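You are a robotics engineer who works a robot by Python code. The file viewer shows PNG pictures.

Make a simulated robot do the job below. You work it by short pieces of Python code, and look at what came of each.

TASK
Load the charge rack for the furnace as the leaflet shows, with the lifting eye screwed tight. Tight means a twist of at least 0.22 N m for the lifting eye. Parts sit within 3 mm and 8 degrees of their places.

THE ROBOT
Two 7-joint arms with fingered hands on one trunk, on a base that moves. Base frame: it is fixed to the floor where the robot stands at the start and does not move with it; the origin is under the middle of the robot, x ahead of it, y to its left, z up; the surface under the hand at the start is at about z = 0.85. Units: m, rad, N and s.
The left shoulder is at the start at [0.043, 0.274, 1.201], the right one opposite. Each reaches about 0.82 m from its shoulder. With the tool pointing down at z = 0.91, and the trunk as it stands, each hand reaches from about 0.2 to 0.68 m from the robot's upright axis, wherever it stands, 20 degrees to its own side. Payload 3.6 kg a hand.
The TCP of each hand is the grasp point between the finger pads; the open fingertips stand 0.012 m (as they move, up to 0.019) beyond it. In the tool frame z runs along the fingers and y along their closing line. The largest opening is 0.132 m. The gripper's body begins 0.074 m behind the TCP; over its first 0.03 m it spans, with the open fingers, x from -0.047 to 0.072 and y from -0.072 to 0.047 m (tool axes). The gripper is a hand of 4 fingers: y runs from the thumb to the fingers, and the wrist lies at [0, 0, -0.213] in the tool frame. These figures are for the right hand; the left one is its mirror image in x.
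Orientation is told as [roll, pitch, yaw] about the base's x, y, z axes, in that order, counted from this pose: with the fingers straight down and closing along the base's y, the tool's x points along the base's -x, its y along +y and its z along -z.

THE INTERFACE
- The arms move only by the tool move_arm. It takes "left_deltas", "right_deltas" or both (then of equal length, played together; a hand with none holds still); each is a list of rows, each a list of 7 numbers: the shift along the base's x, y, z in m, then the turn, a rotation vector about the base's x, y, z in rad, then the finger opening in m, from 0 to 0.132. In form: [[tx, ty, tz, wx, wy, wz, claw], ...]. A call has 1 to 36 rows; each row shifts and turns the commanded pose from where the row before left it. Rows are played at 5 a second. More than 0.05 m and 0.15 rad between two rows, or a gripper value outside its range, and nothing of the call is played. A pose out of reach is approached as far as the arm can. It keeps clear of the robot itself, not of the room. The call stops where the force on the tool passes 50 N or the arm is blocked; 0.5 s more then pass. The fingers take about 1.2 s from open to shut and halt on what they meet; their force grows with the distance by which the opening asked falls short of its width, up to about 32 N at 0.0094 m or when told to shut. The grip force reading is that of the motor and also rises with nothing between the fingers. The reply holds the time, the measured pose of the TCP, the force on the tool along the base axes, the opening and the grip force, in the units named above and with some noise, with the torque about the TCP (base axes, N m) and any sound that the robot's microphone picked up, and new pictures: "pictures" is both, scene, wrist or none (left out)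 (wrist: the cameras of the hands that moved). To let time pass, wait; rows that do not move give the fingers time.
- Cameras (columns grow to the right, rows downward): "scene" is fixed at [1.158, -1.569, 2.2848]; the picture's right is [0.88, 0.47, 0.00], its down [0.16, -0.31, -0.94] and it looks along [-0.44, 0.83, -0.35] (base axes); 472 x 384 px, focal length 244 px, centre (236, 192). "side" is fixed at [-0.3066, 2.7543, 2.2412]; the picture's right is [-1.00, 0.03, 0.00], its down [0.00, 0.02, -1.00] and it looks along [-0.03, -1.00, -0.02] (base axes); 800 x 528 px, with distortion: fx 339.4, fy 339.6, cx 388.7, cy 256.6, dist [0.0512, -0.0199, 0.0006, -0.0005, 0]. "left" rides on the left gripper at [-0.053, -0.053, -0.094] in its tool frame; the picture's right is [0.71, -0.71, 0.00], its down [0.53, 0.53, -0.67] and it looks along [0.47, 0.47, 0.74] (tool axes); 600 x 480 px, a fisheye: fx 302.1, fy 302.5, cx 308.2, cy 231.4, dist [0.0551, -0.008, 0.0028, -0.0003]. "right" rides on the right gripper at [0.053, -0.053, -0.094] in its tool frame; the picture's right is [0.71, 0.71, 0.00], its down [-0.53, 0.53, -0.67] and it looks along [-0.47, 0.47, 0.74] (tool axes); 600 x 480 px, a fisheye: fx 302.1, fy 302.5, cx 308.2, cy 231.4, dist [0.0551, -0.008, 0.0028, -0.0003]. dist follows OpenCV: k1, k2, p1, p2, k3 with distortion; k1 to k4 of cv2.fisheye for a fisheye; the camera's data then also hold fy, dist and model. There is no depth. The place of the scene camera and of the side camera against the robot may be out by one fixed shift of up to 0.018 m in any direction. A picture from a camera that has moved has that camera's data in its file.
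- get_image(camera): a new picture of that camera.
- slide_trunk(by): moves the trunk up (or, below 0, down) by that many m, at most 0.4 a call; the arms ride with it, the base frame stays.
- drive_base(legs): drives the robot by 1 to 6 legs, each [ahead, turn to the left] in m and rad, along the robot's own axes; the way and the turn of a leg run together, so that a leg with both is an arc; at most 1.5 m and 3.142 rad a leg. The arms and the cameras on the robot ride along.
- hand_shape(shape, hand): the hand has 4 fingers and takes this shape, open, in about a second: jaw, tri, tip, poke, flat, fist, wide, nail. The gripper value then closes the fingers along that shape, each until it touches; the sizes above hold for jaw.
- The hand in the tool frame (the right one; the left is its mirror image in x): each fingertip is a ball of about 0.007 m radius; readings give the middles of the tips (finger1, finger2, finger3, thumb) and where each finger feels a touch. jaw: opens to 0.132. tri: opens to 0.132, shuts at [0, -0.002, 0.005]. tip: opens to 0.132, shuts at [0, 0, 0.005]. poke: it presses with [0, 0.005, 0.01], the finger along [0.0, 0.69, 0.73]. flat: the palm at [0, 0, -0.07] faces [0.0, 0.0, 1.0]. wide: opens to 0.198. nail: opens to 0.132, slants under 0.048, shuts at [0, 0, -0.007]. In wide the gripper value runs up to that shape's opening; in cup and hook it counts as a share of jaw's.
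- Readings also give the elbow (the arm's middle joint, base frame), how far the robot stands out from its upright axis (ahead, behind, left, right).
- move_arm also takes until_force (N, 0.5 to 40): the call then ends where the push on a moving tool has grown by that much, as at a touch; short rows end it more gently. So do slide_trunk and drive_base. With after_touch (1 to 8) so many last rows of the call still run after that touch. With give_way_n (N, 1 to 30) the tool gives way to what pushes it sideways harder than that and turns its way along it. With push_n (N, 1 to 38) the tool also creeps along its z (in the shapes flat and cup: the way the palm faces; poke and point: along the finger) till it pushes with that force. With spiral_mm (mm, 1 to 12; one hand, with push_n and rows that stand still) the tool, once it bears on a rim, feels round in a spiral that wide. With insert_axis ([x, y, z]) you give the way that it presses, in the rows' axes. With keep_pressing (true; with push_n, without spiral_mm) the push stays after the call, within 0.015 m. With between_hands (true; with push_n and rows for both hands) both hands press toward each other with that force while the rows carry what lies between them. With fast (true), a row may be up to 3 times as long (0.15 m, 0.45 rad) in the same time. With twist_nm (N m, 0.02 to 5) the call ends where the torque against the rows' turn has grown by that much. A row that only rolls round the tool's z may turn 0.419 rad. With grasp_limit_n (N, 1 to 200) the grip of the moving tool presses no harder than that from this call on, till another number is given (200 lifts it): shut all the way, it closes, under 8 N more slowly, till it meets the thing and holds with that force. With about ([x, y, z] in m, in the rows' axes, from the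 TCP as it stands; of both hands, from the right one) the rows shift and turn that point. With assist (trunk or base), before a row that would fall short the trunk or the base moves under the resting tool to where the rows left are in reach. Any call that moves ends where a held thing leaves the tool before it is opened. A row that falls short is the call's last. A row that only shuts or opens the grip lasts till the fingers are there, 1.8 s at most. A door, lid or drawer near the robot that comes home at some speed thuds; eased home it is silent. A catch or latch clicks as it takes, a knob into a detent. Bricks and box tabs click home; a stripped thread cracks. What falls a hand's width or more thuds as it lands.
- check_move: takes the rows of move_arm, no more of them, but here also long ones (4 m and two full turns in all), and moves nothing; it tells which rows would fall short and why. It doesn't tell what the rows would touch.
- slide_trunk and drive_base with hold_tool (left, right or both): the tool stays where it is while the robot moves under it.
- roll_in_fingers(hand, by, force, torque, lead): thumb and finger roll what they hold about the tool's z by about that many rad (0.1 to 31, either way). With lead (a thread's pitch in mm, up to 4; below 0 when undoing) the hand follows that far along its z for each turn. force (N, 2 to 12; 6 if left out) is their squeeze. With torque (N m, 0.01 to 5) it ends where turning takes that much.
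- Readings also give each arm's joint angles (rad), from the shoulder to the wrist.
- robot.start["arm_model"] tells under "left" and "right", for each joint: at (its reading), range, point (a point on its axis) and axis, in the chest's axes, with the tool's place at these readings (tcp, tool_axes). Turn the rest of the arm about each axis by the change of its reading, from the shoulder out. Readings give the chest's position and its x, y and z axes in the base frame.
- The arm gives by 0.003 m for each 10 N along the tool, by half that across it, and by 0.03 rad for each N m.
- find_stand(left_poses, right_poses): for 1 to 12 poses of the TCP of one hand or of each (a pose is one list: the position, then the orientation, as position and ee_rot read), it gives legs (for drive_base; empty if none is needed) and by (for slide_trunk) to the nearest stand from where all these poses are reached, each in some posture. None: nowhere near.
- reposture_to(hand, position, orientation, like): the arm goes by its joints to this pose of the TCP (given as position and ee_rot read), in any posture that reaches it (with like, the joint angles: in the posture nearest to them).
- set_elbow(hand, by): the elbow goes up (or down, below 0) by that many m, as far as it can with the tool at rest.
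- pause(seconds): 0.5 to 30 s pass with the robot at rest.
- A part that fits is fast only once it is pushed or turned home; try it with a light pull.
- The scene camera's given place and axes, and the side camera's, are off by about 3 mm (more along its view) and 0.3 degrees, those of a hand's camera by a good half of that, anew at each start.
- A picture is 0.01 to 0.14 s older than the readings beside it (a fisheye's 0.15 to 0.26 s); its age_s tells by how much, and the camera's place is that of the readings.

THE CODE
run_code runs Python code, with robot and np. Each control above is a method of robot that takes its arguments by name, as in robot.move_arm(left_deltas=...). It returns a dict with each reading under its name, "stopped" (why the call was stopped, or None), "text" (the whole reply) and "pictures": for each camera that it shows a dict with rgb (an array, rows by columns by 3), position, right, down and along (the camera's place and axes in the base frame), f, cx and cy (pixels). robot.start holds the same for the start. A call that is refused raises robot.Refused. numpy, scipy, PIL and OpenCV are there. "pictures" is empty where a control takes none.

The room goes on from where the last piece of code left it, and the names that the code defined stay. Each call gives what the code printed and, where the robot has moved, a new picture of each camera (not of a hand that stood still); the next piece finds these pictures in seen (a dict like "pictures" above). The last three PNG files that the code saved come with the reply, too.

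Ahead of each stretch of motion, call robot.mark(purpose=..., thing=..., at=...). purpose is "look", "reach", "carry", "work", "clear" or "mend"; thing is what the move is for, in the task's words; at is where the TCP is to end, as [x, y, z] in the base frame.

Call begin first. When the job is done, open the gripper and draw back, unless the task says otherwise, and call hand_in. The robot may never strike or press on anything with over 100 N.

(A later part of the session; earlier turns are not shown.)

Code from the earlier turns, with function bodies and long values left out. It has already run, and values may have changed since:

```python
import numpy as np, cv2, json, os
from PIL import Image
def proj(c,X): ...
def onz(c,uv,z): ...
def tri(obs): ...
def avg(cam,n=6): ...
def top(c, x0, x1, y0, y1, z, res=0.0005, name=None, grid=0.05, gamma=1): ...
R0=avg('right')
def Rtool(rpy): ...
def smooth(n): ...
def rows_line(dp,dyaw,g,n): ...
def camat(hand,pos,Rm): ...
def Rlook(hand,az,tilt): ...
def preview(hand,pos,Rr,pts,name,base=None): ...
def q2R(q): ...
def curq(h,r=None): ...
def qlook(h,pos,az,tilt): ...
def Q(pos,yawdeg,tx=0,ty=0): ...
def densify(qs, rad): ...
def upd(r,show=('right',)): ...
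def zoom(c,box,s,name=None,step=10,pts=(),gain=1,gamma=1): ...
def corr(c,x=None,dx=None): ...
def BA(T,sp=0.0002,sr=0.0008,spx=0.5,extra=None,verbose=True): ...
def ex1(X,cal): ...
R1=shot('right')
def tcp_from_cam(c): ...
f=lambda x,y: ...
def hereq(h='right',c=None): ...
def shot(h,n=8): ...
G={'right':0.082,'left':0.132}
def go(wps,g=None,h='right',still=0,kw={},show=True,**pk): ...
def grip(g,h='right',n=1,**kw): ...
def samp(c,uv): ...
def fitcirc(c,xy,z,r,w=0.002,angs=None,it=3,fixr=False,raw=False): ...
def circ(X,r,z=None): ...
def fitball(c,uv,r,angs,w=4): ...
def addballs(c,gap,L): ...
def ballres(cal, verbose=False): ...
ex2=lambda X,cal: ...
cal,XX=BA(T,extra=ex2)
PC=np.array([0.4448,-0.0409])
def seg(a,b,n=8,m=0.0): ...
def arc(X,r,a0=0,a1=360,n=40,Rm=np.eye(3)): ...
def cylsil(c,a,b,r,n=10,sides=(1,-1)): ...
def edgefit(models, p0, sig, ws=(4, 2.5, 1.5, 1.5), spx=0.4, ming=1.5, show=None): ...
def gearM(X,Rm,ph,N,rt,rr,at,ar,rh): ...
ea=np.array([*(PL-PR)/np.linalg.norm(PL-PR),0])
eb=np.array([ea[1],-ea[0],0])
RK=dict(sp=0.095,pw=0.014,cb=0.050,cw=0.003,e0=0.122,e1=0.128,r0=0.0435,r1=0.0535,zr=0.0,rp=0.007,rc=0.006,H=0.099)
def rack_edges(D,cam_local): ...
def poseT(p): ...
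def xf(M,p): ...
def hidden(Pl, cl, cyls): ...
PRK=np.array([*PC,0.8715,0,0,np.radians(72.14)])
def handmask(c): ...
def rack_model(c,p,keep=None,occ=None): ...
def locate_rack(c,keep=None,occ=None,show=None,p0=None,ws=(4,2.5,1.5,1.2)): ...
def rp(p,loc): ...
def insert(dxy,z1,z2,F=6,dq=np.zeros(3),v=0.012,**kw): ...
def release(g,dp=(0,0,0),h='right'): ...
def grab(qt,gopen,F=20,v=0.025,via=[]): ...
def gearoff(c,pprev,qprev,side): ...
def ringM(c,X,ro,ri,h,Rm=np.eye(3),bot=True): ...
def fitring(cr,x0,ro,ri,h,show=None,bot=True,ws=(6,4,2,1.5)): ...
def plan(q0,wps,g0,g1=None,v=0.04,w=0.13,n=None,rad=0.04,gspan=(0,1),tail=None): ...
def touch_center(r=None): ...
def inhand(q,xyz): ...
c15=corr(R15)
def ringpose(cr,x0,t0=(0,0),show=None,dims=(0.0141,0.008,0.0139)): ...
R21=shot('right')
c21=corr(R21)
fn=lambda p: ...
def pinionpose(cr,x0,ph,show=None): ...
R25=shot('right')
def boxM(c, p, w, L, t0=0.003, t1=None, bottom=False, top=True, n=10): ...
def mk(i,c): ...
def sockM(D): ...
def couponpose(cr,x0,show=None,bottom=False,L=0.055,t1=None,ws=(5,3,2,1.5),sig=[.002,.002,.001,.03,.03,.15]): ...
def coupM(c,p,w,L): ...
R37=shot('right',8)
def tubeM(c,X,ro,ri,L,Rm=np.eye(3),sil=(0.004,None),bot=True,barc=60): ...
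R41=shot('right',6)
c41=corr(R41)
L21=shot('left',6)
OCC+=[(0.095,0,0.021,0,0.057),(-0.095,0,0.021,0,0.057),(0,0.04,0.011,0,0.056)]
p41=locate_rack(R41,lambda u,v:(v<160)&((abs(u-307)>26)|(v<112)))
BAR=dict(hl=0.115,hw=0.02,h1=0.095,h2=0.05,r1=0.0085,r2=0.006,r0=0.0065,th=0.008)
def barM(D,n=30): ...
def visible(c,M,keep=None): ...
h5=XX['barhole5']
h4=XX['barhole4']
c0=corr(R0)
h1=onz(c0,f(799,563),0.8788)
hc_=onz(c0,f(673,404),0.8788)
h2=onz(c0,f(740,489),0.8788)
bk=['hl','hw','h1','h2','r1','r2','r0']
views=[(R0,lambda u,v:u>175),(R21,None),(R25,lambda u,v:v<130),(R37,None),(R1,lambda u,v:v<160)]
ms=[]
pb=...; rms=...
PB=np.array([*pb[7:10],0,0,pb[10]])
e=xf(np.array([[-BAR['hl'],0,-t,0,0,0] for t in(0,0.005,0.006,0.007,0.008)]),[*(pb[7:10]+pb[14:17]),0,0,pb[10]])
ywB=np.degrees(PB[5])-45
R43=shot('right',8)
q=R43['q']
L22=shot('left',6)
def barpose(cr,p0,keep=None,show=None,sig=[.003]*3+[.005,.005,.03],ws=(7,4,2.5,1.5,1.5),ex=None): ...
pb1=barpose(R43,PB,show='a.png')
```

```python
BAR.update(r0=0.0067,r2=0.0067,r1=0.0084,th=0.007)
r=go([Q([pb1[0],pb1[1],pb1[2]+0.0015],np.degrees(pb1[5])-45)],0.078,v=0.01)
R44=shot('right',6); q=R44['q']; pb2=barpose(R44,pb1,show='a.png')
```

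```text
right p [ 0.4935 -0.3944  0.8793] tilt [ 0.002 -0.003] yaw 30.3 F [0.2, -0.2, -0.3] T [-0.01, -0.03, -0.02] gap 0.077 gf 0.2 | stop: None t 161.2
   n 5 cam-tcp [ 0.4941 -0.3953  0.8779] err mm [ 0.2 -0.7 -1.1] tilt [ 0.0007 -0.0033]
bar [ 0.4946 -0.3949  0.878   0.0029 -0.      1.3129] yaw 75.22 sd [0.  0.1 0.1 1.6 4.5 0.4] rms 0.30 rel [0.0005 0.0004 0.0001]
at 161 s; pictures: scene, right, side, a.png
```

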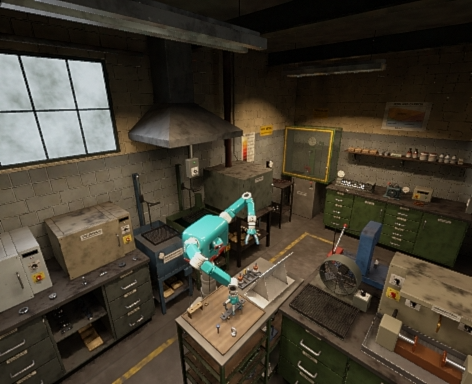

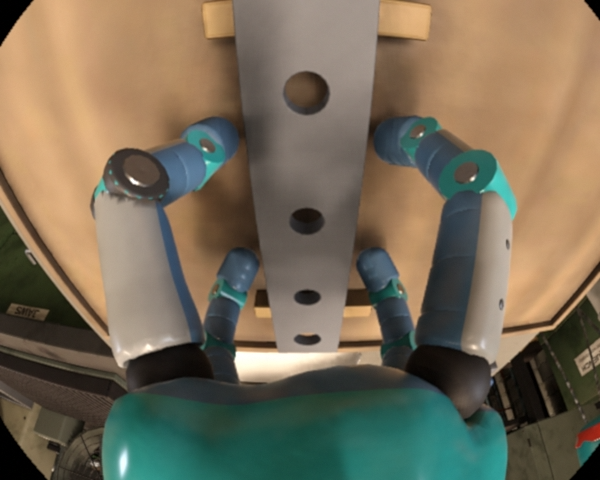

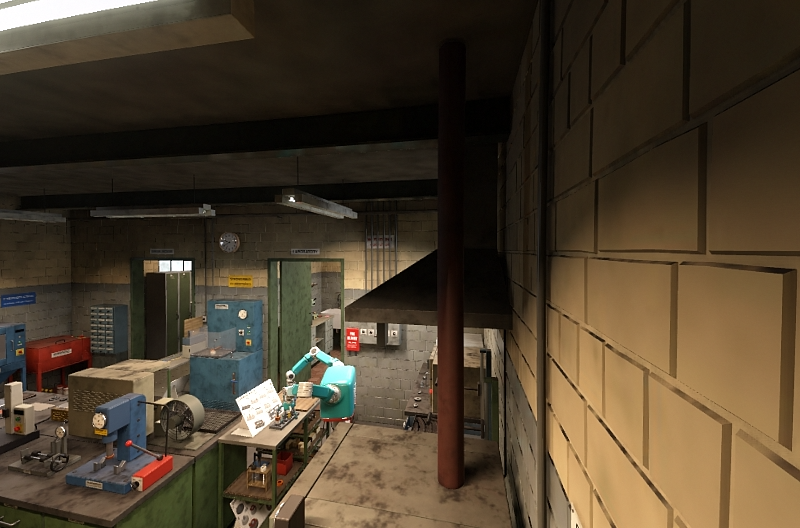

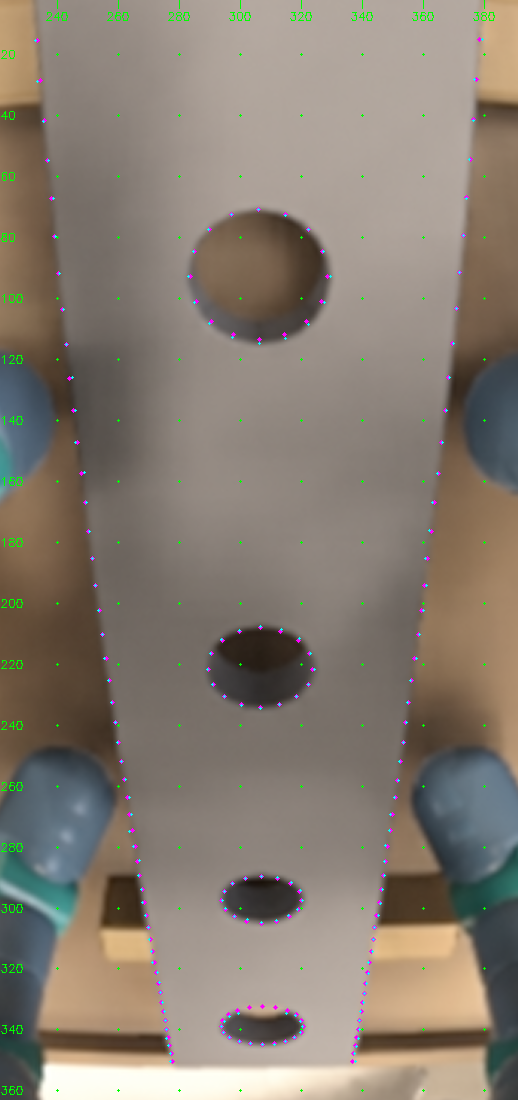

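```python
r=upd(robot.move_arm(right_deltas=[[0.0003,0.0002,0.0014,0,0,0,0.072]]+[[0,0,0,0,0,0,0.0]]*3,grasp_limit_n=26)); G['right']=0.0
print(r['right_fingertips'],r.get('right_touch'))
R45=shot('right',4); pb3=barpose(R45,pb2,sig=[.003]*3+[.03,.03,.03])
assert r.get('right_touch') and all(t is not None for t in r['right_touch'])
robot.mark(purpose='carry',thing='top bar',at=[0.4448,-0.0409,0.955])
q=hereq(); a=q.copy(); a[2]+=0.03
r=go([a],v=0.012); print(r['right_fingertips'],r.get('right_touch'))
R46=shot('right',6); pb4=barpose(R46,[*(pb3[:3]+R46['q'][:3]-q[:3]),*pb3[3:]],sig=[.003]*3+[.03,.03,.03],show='a.png')
```

```text
right p [ 0.4938 -0.395   0.8787] tilt [ 0.003 -0.001] yaw 30.3 F [-0.2, 0.0, -0.1] T [0.06, 0.02, -0.02] gap 0.0552 gf 26.4 | stop: None t 163.0
[[0.0346, 0.0005, 0.005], [0.0001, 0.0335, 0.0044], [-0.032, -0.0004, 0.0041], [0.0, -0.0312, 0.0035]] [[0.0306, -0.0026, 0.0047], [-0.0028, 0.0306, 0.0042], [-0.0299, 0.0019, 0.004], [0.0024, -0.0309, 0.0038]]
bar [ 0.4953 -0.3946  0.8781 -0.0016  0.0093  1.3124] yaw 75.19 sd [0.  0.1 0.1 2.8 9.6 0.4] rms 0.30 rel [-0.0004  0.0007  0.0001]
right p [ 0.4965 -0.3939  0.9098] tilt [ 0.001 -0.002] yaw 30.3 F [-0.7, -0.2, -4.7] T [0.0, -0.04, 0.0] gap 0.0551 gf 25.9 | stop: None t 164.6
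   n 5 cam-tcp [ 0.4958 -0.3936  0.9092] err mm [0.1 1.7 1.2] tilt [ 0.0018 -0.0026]
[[0.0346, 0.0005, 0.005], [0.0001, 0.0335, 0.0044], [-0.032, -0.0004, 0.0041], [0.0, -0.0312, 0.0035]] [[0.0303, -0.0022, 0.0045], [-0.0029, 0.0309, 0.0032], [-0.0302, 0.0017, 0.0038], [0.0021, -0.03, 0.0036]]
bar [ 0.4953 -0.3932  0.9094 -0.0095 -0.002   1.314 ] yaw 75.29 sd [ 0.1  0.1  0.1  3.  10.7  0.5] rms 0.31 rel [-0.0005  0.0004  0.0003]
at 165 s; pictures: scene, right, side, a.png
```

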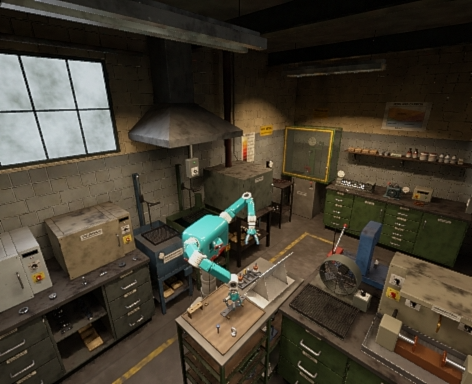

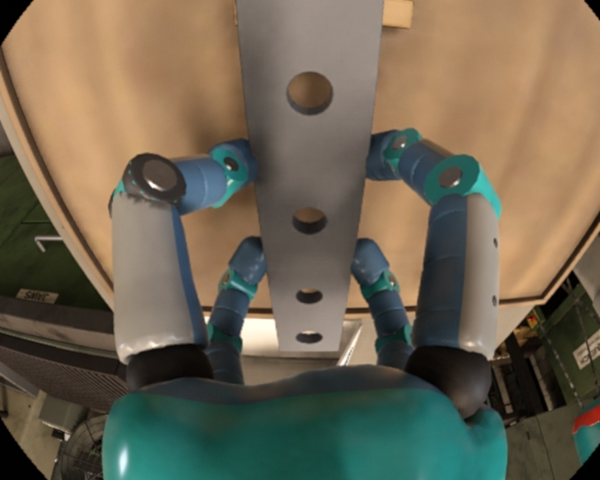

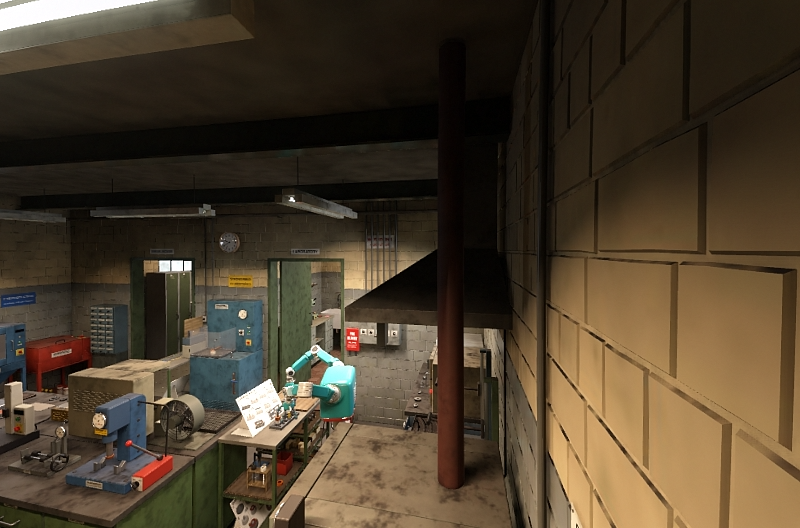

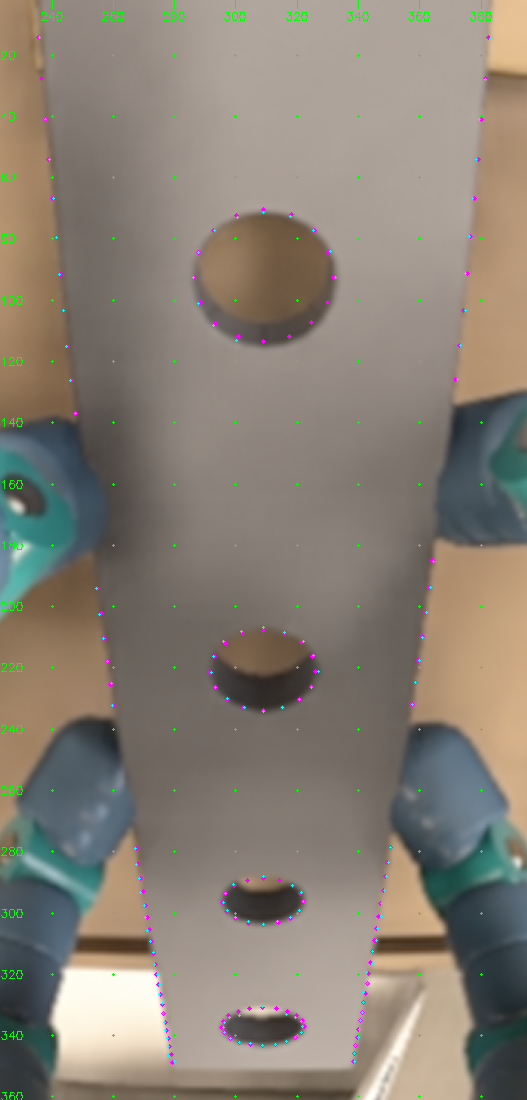

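```python
BAR.update(h2=0.050,r0=0.0068,r2=0.0068)
q=hereq()
r=go([Q([q[0],q[1],0.965],30.3),Q([0.41,-0.30,1.01],28),Q([PC[0]+0.0004,PC[1]-0.0003,1.012],27.2,0.005,0),Q([PC[0]+0.0004,PC[1]-0.0003,0.987],27.2,0.005,0)],v=0.033,rad=[0.04,0.07,0.018])
print(r['right_fingertips'],r.get('right_touch'))
R47=shot('right',8); c47=corr(R47); q=R47['q']; L23=shot('left',8)
pb5=barpose(R47,[*(pb4[:3]+q[:3]-R46['q'][:3]),0,0,q[5]+np.pi/4],sig=[.003]*3+[.03,.03,.03],ws=(5,3,2,1.5))
zoom(R47,(170,0,450,370),3.4,'a.png',20,gamma=0.7)
zoom(L23,(215,215,365,310),9,'b.png',10,gain=1.4);
```

```text
right p [ 0.4445 -0.0418  0.9896] tilt [0.006 0.004] yaw 27.2 F [-0.4, -0.5, -5.1] T [-0.01, 0.0, 0.01] gap 0.0551 gf 26.3 | stop: None t 169.4
   n 18 cam-tcp [ 0.4447 -0.0422  0.9877] err mm [-0.5 -1.   0.7] tilt [0.0053 0.0041]
[[0.0332, 0.0, 0.0055], [0.0001, 0.0335, 0.0044], [-0.032, -0.0004, 0.0041], [0.0, -0.0312, 0.0035]] [[0.0314, -0.0015, 0.0049], [-0.002, 0.0311, 0.0042], [-0.0302, 0.0022, 0.0042], [0.0021, -0.0299, 0.004]]
bar [ 0.4443 -0.0418  0.9881 -0.0046  0.0045  1.2587] yaw 72.12 sd [0.  0.1 0.1 3.1 8.7 0.4] rms 0.20 rel [-0.0004  0.0004  0.0004]
at 169 s; pictures: scene, right, side, a.png, b.png
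```

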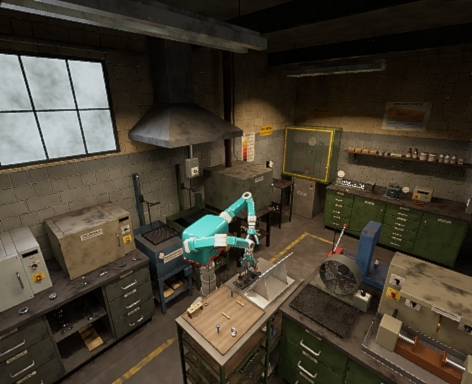

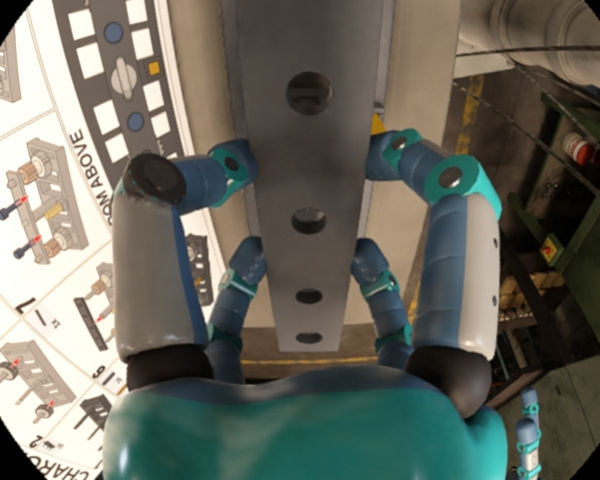

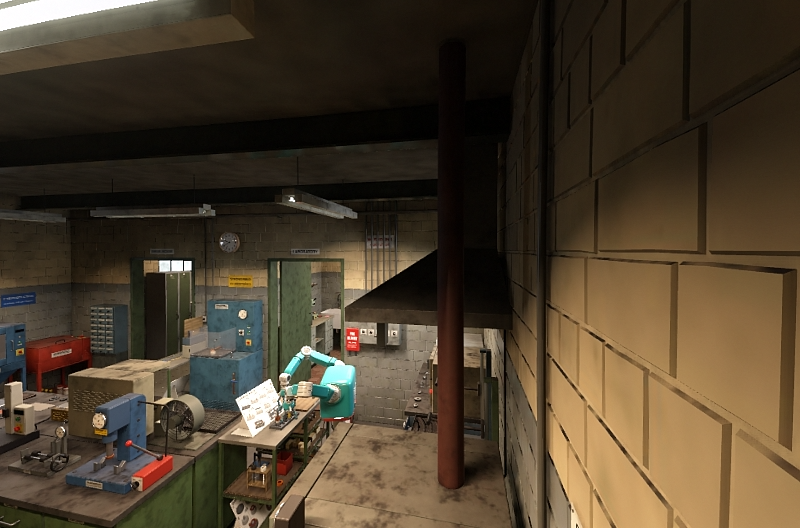

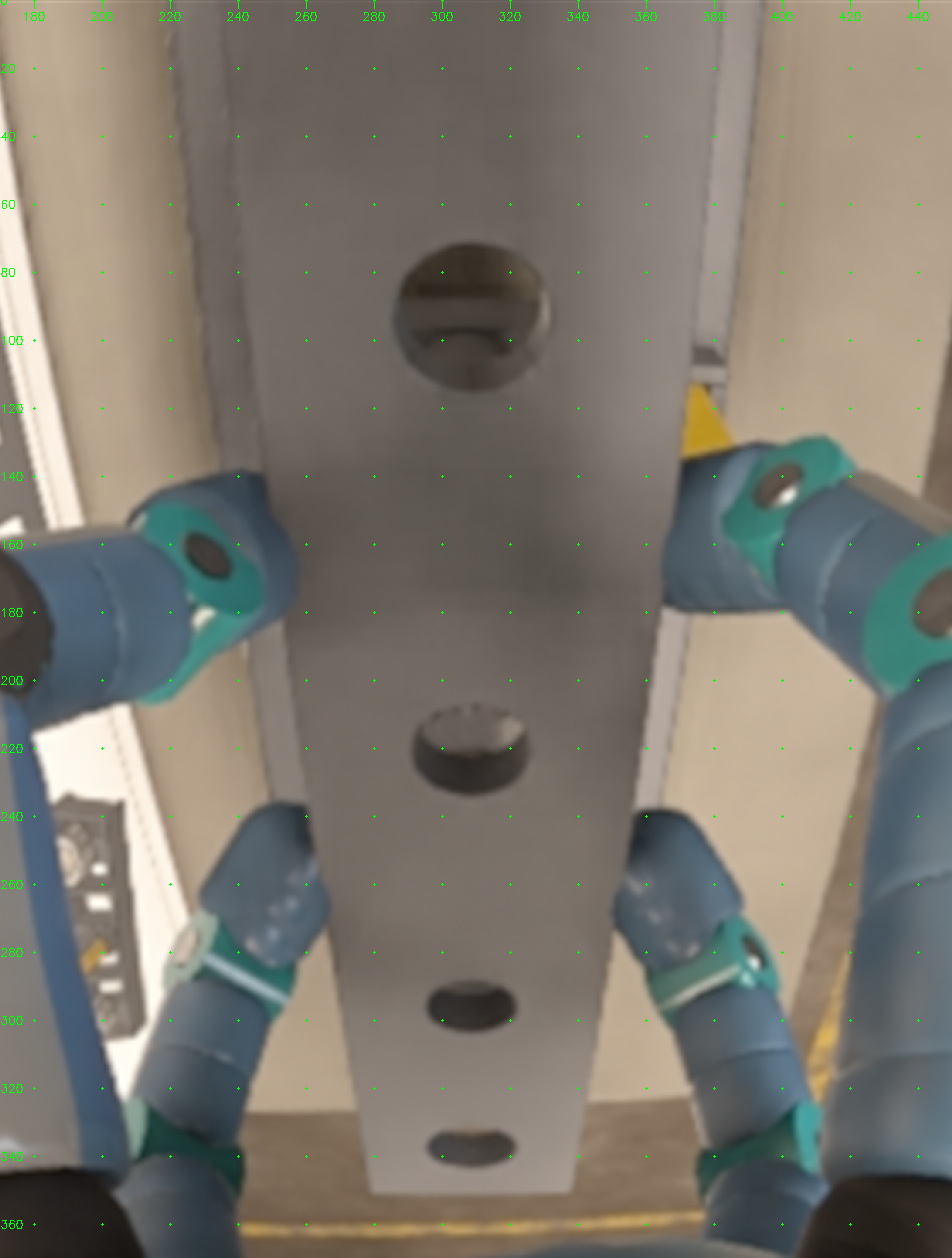

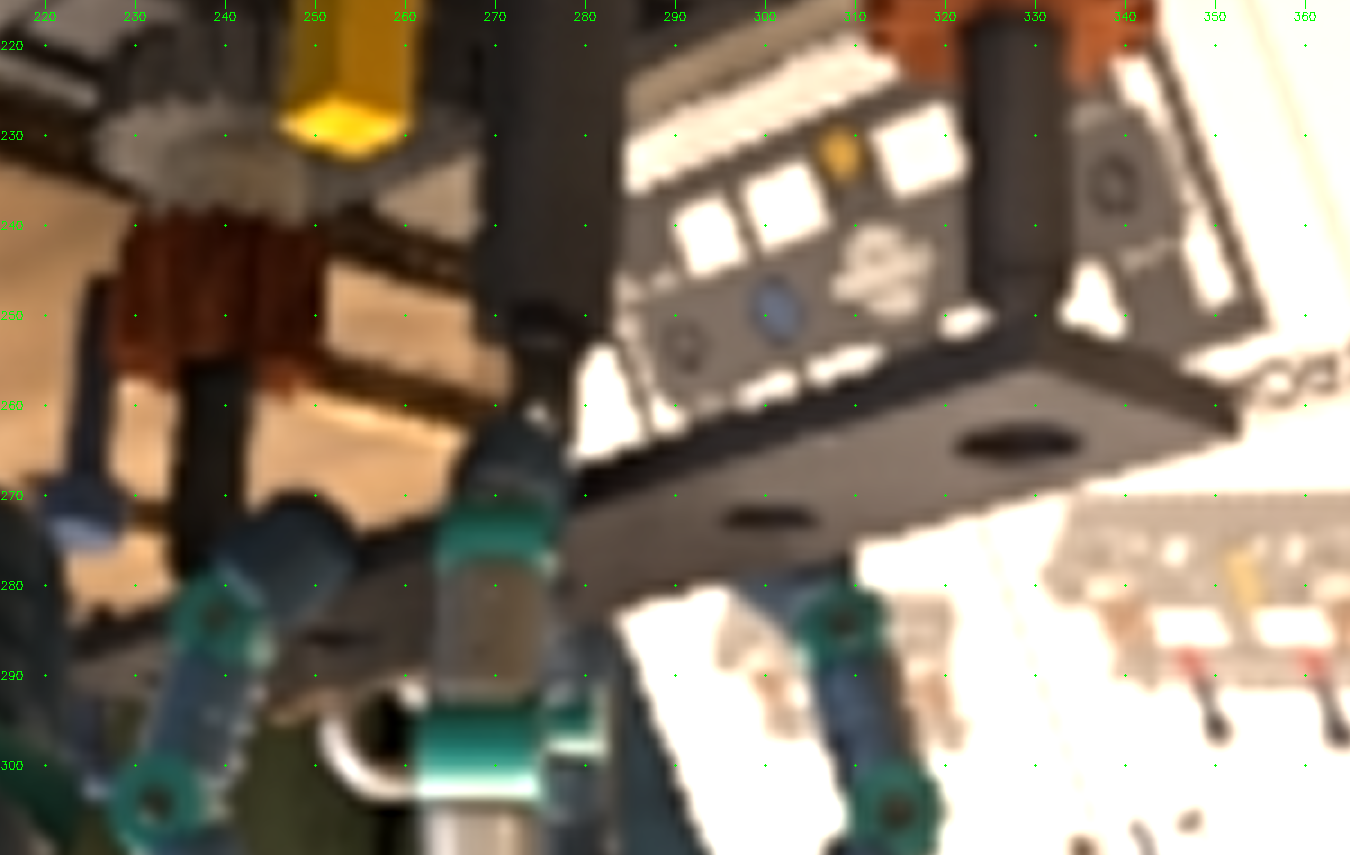

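```python
def railfit(cr,pbar,show=None):
    c=corr(cr)
    M=np.vstack([seg([-0.124,s*RK['r1'],RK['zr']],[0.124,s*RK['r1'],RK['zr']],90) for s in(1,-1)]+[seg([-0.124,RK['r0'],RK['zr']],[-0.02,RK['r0'],RK['zr']],30)])
    W=xf(M,PRK)[:,:3]; d=W-c['position']; t=(pbar[2]-0.003-c['position'][2])/d[:,2]; Hh=c['position']+d*t[:,None]; X,Rm=poseT(pbar); loc=(Hh-X)@Rm
    ok=visible(c,xf(M,PRK),lambda u,v:(v<135)|((v>190)&(v<232)))&(np.abs(loc[:,1])>0.0215)&~((np.abs(M[:,0])<0.03)&(M[:,1]>0)); M=M[ok]
    p,sd,rms=edgefit([(c,lambda p:xf(M,p))],PRK,[.003,.003,.001,.002,.002,.01],ws=(4,2.5,1.5),show=[show]); print('rails',(p-PRK)*1e3,np.round(sd*1e3,1),rms,ok.sum()); return p
pr=railfit(R47,pb5,'a.png')
for a in(-0.095,0,0.095):
    d=rp(pr,[a,0,0.097])-rp(pb5,[a,0,-0.007]); print(a,'along %.2f lateral %.2f z %.1f'%(d@ea*1e3,d@eb*1e3,d[2]*1e3))
# along, from the plate edge seen through the near hole and the socket's wall
print('plate edge',(onz(c47,(309,96.3),0.8715)-PRK[:3])@ea,'model -0.0143;  socket top edge',(onz(c47,(378,106.8),0.8835)-PRK[:3])@ea, 'R41 same:',(onz(c41,(368,107.3),0.8835)-p41[:3])@ea)
zoom(R47,(280,65,400,145),10,'b.png',10,gamma=0.6);
```

```text
rails [ 0.417  -0.1419  3.1397 -0.0812  0.0253 -5.3286] [0.9 2.9 0.2 1.6 2.  0.6] 0.17482589453522382 84
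-0.095 along 1.08 lateral 0.18 z -10.0
0 along 1.08 lateral 0.64 z -9.5
0.095 along 1.08 lateral 1.11 z -8.9
plate edge -0.014705017056768827 model -0.0143;  socket top edge -0.012208658278271426 R41 same: -0.011658014172364298
at 169 s; pictures: a.png, b.png
```

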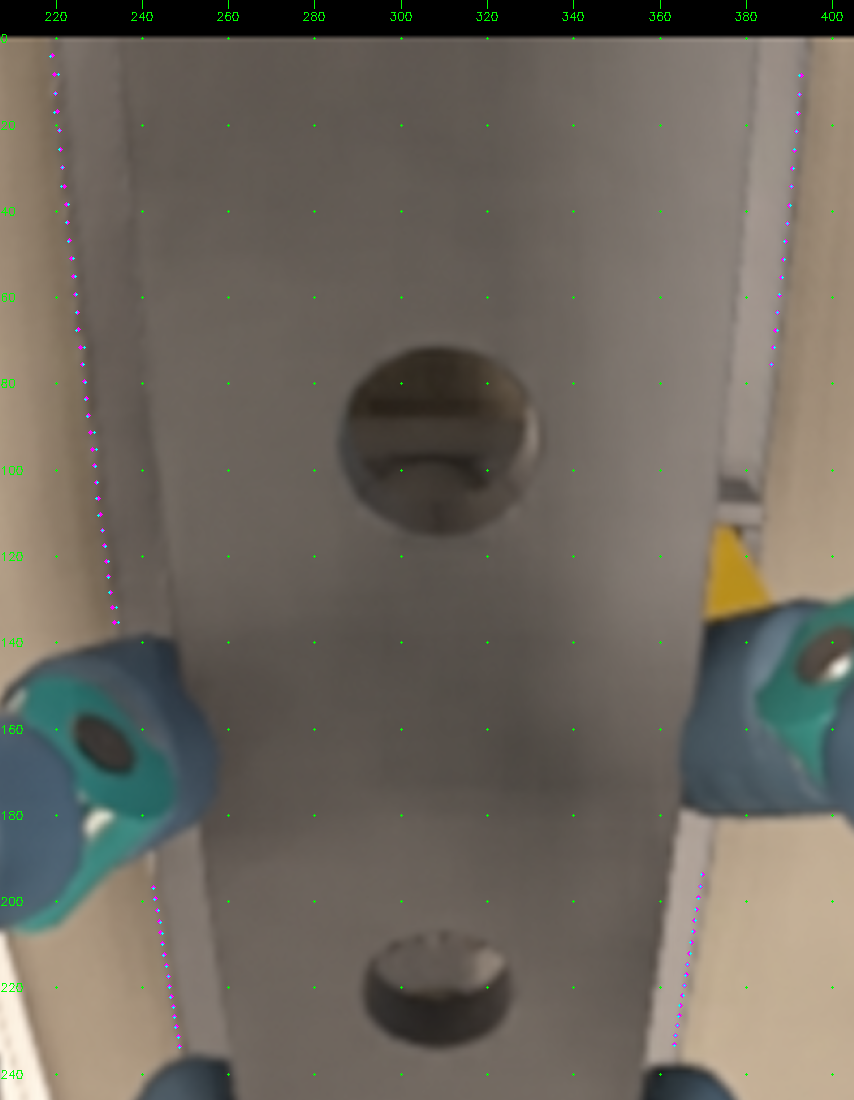

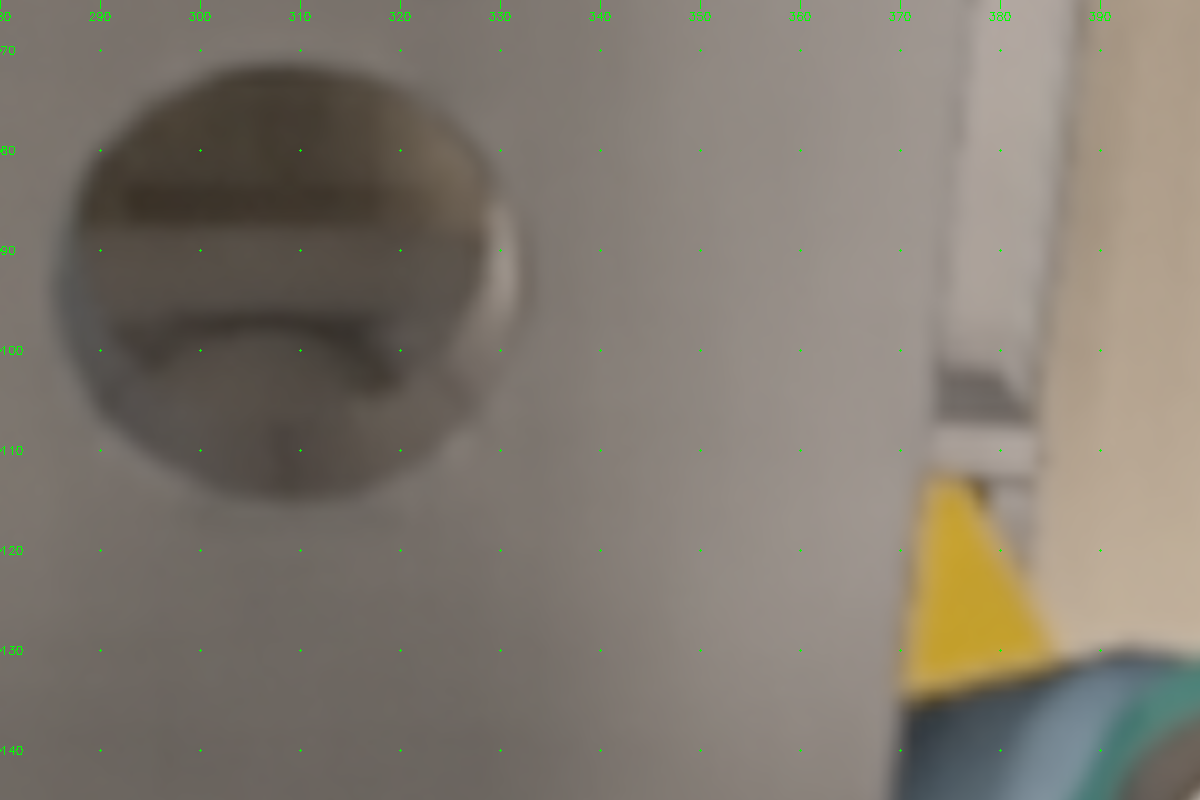

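```python
r=insert(np.array([0.0004,0.0001]),q[2]-0.004,0.950,F=4,v=0.005,dq=np.array([0.002,-0.003,-0.002]))
R48=shot('right',6); q=R48['q']; L24=shot('left',6)
pb6=barpose(R48,[*(pb5[:3]+q[:3]-R47['q'][:3]),*pb5[3:]],sig=[.003]*3+[.03,.03,.03],ws=(5,3,2,1.5))
zoom(L24,(215,195,365,300),9,'b.png',10,gain=1.4);
```

```text
right p [ 0.4437 -0.041   0.9559] tilt [0.006 0.004] yaw 27.2 F [1.2, -1.3, -3.2] T [0.01, -0.01, 0.01] gap 0.0551 gf 26.3 | stop: stopped in row 10 (right hand): the force on the tool changed by as much as was asked; the commanded pose now lies on the row's line, as far along as the tool got t 171.8
   n 10 cam-tcp [ 0.4443 -0.0403  0.9553] err mm [-0.8  1.8  5.3] tilt [0.0047 0.004 ]
bar [ 0.4439 -0.0398  0.9557 -0.0023  0.0026  1.2584] yaw 72.10 sd [0.  0.1 0.1 2.9 8.5 0.4] rms 0.20 rel [-0.0003  0.0005  0.0004]
at 172 s; pictures: scene, right, side, b.png
```

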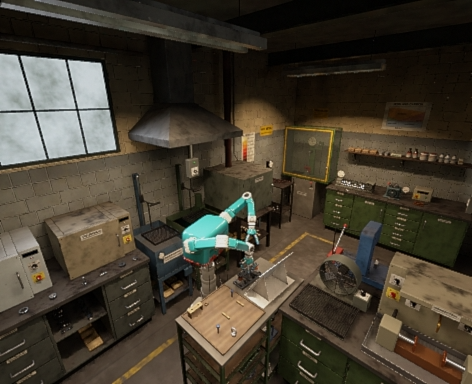

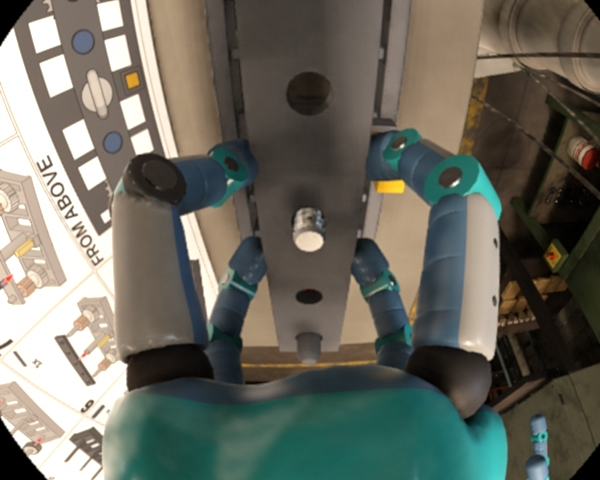

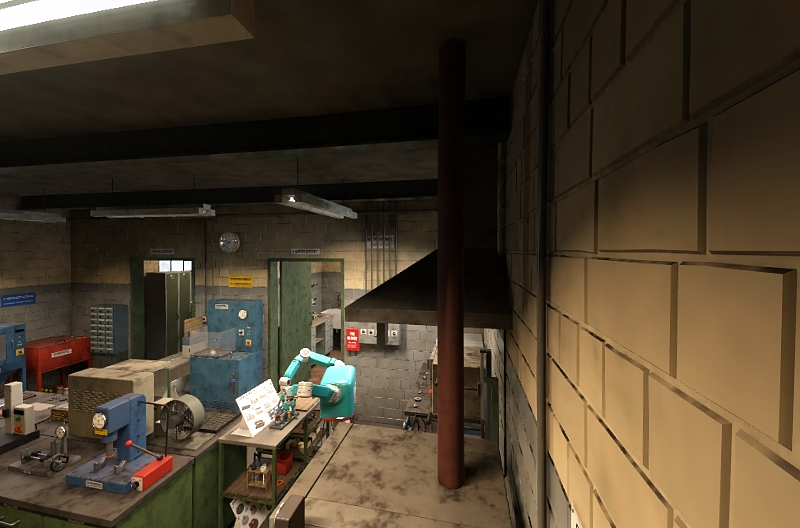

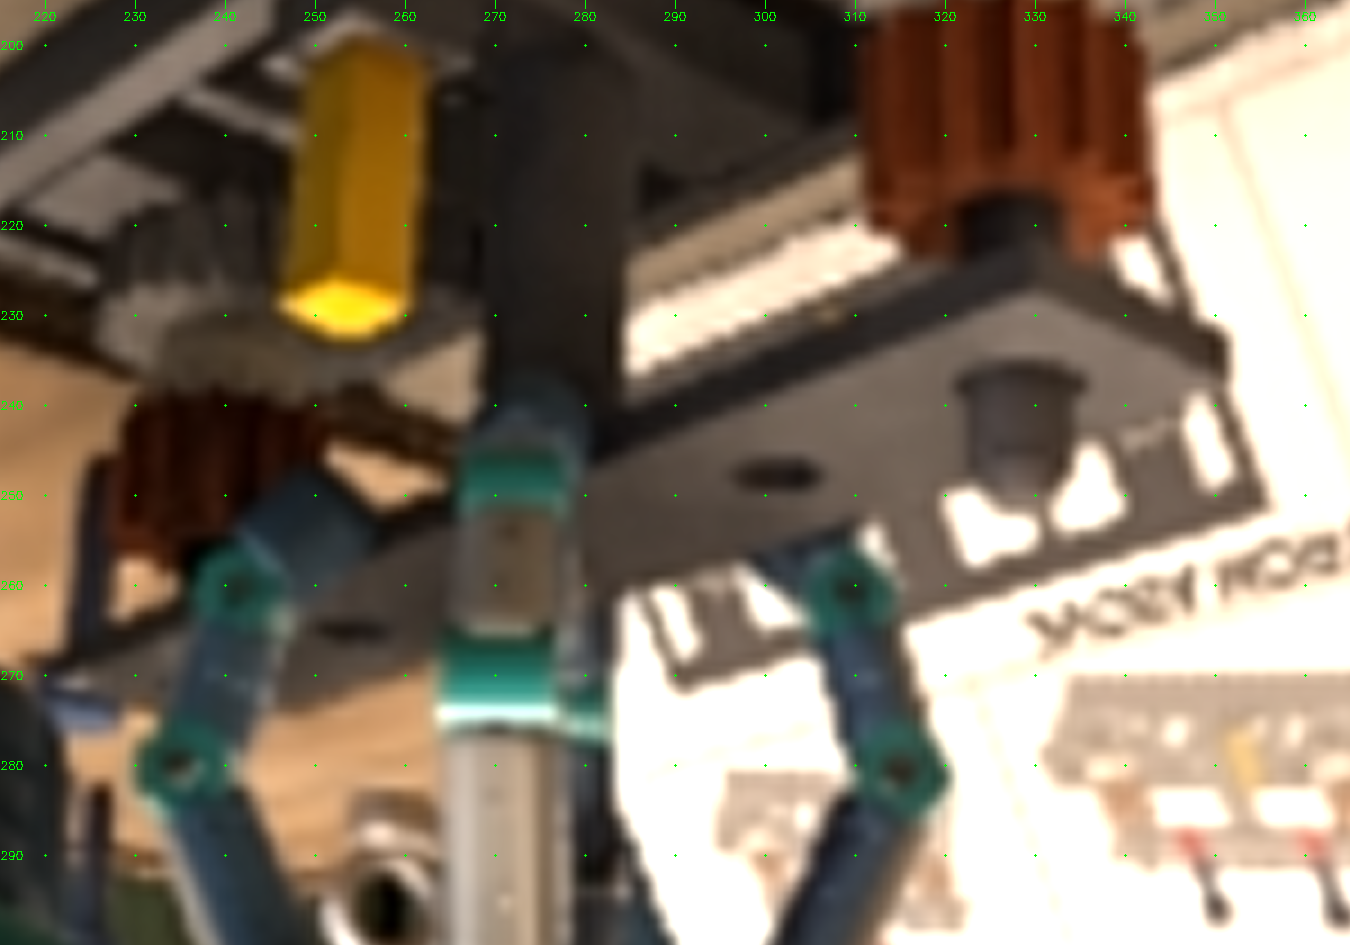

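```python
robot.mark(purpose='clear',thing='top bar',at=[0.444,-0.04,1.0])
release(0.076,(0,0,-0.0005))
q=hereq()
robot.mark(purpose='reach',thing='first blue pin',at=[0.4236,-0.2876,0.92])
r=go([Q([q[0],q[1],1.015],27),Q([0.4236,-0.2876,1.01],27),Q([0.4236,-0.2876,0.95],27)],0.04,v=0.04,rad=[0.028,0.04],gspan=(0.3,0.85))
R49=shot('right',8); c49=corr(R49); q=R49['q']; L25=shot('left',6)
def pinM(c,X,rh,hh,rs,L,Rm=np.eye(3),stem0=0.018,head=True):
    X=np.array(X); v=np.asarray(c['position'])-X; a=np.degrees(np.arctan2(v[1],v[0])); ax=Rm[:,2]
    E=[arc(X,rh,a+90,a+270,24,Rm),cylsil(c,X-(hh+stem0)*ax,X-(L-0.004)*ax,rs,12),arc(X-L*ax,rs,a-60,a+60,9,Rm)]
    if head: E+=[cylsil(c,X-0.002*ax,X-(hh-0.002)*ax,rh,6),arc(X-hh*ax,rh,a+35,a+75,4,Rm),arc(X-hh*ax,rh,a-75,a-35,4,Rm)]
    return np.vstack(E)
x0=onz(c15,(304.7,331.5),0.9225)
pn,sd,rms=edgefit([(c15,lambda p:pinM(c15,p[:3],p[3],p[4],p[5],p[2]-0.8575,stem0=0.008))],[*x0,0.010,0.013,0.005],[.003,.003,.003,.002,.003,.002],ws=(4,2.5,1.5),show=['c.png']);print(pn,sd,rms,pn[2]-0.8575)
zoom(R49,(230,70,400,260),6,'a.png',10,gamma=0.8)
zoom(L25,(200,175,360,305),7,'b.png',10,gain=1.5);
```

```text
right p [ 0.4446 -0.0402  0.9561] tilt [0.006 0.004] yaw 27.2 F [0.6, 0.4, -0.6] T [-0.02, 0.01, 0.0] gap 0.0756 gf 0.0 | stop: None t 173.2
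right p [ 0.421  -0.2891  0.9535] tilt [ 0.    -0.007] yaw 27.2 F [-0.2, 0.0, 0.6] T [0.0, 0.01, 0.02] gap 0.0399 gf 0.0 | stop: None t 176.1
   n 13 cam-tcp [ 0.4218 -0.289   0.9513] err mm [-1.8 -1.4  1.3] tilt [ 0.0026 -0.0055]
[ 0.4959 -0.5994  0.9204  0.0108  0.0134  0.0057] [0.0001 0.0002 0.0001 0.0001 0.0002 0.0001] 0.1055736865765745 0.06294581999160898
at 176 s; pictures: scene, right, side, c.png, a.png, b.png
```

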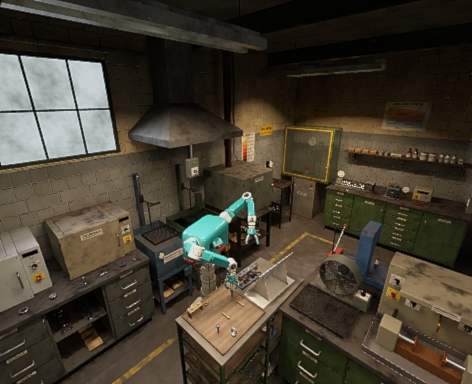

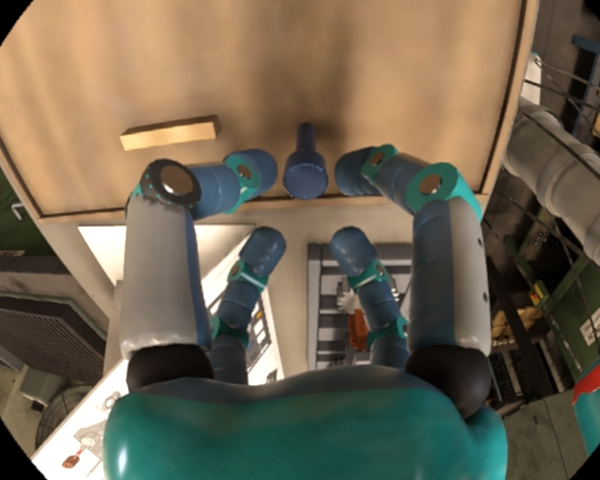

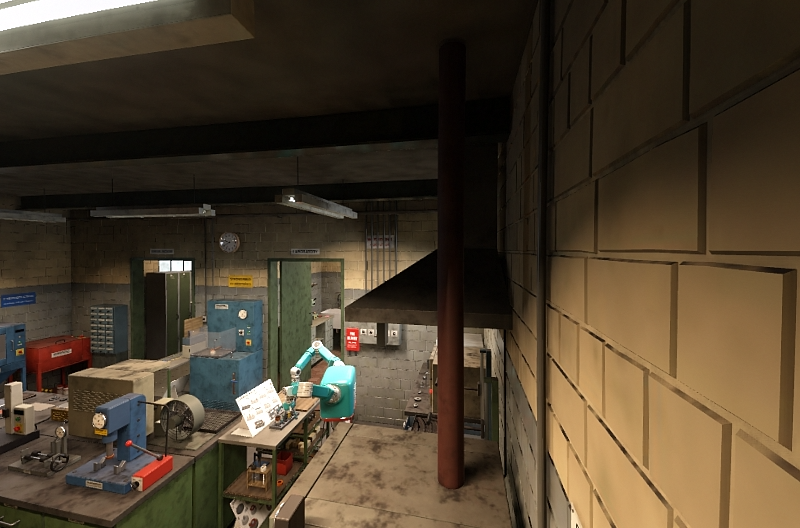

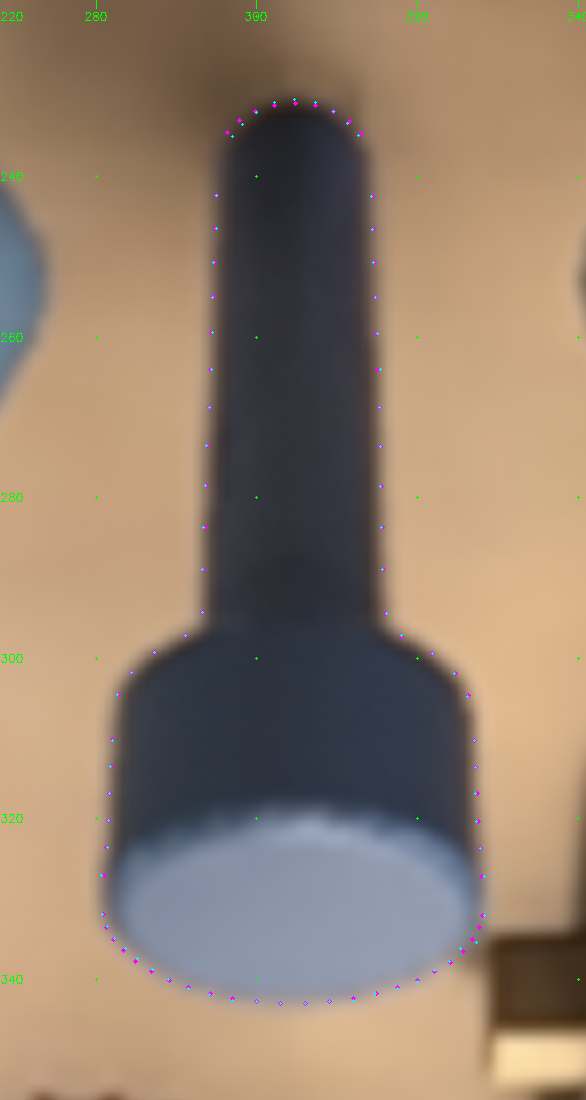

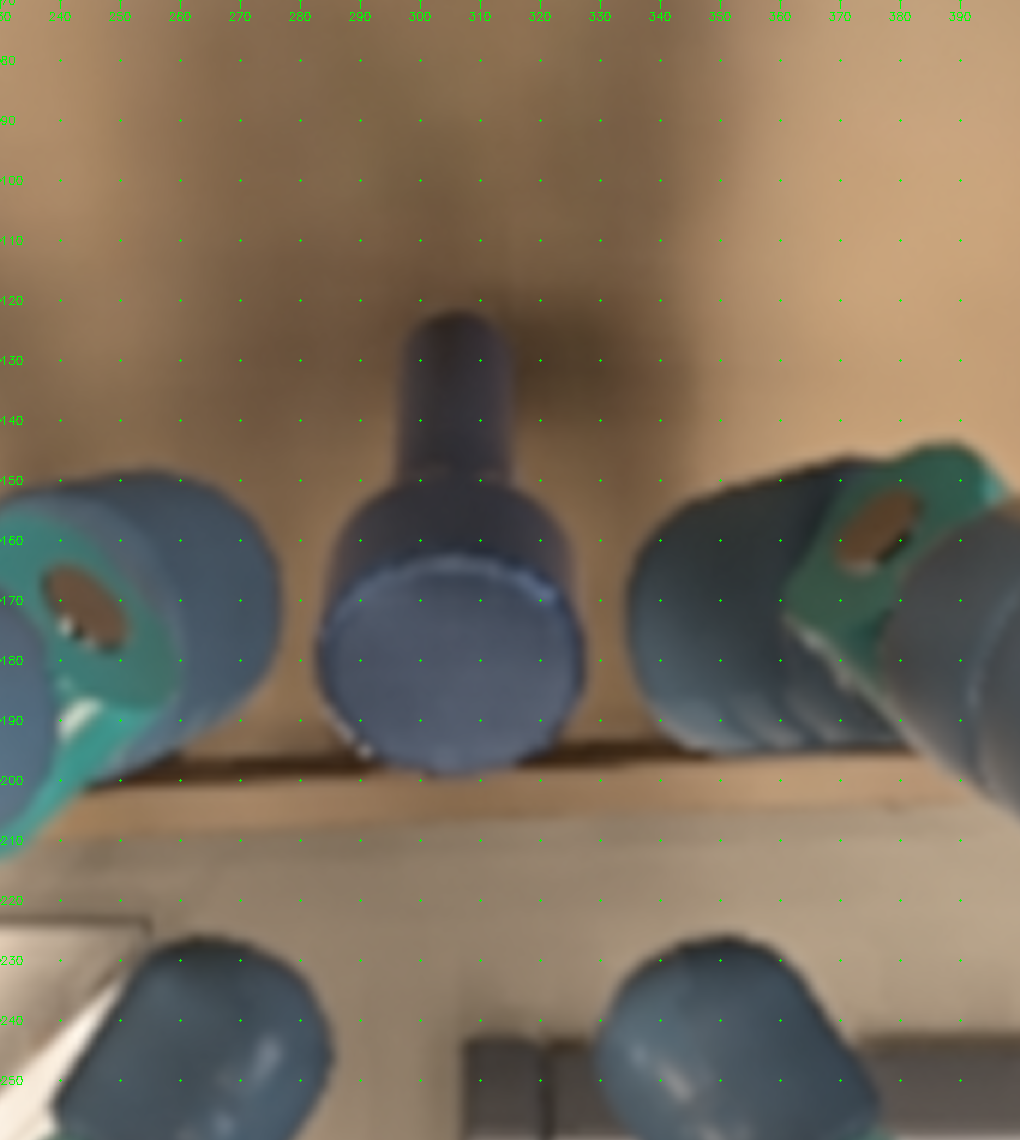

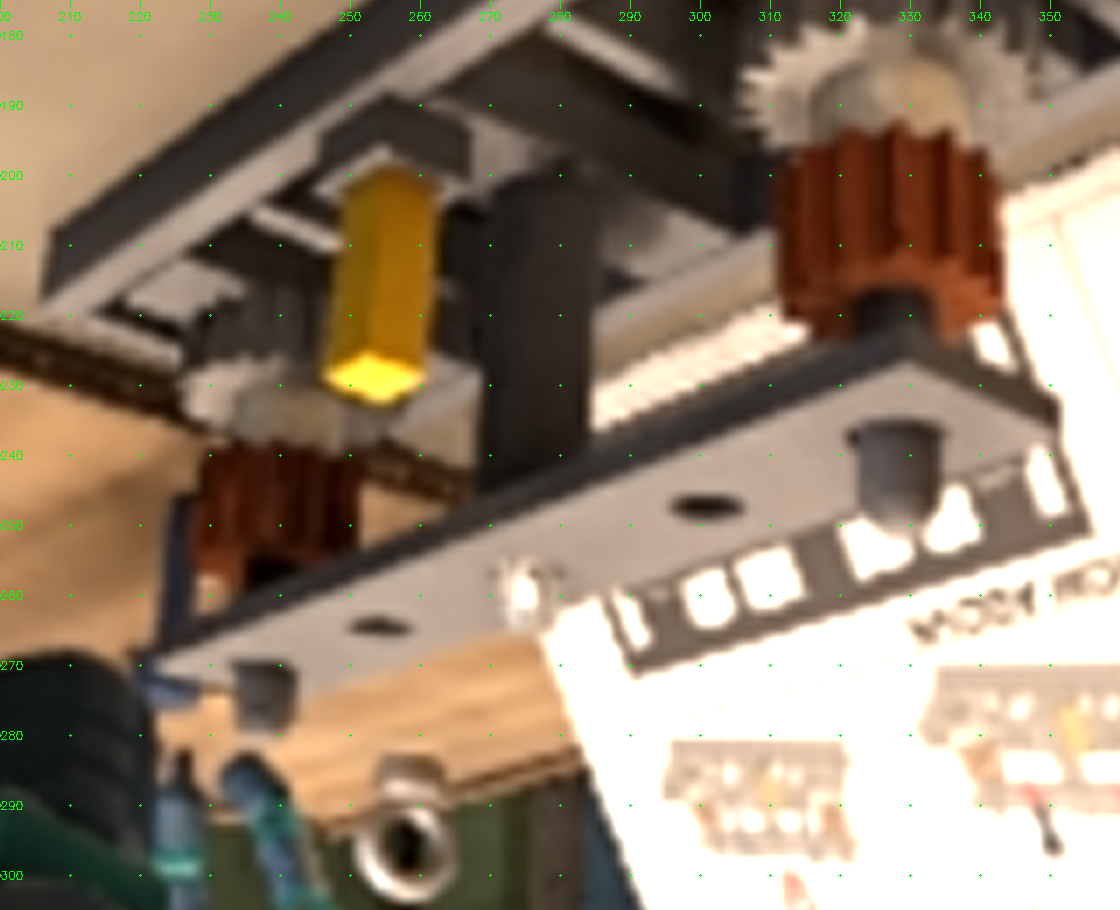

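```python
Image.fromarray(np.clip(R49['rgb'],0,255).astype(np.uint8)).resize((1200,960),Image.LANCZOS).save('a.png')
zoom(c49,(255,95,355,235),7,'b.png',10)
```

```text
at 176 s; pictures: a.png, b.png
```

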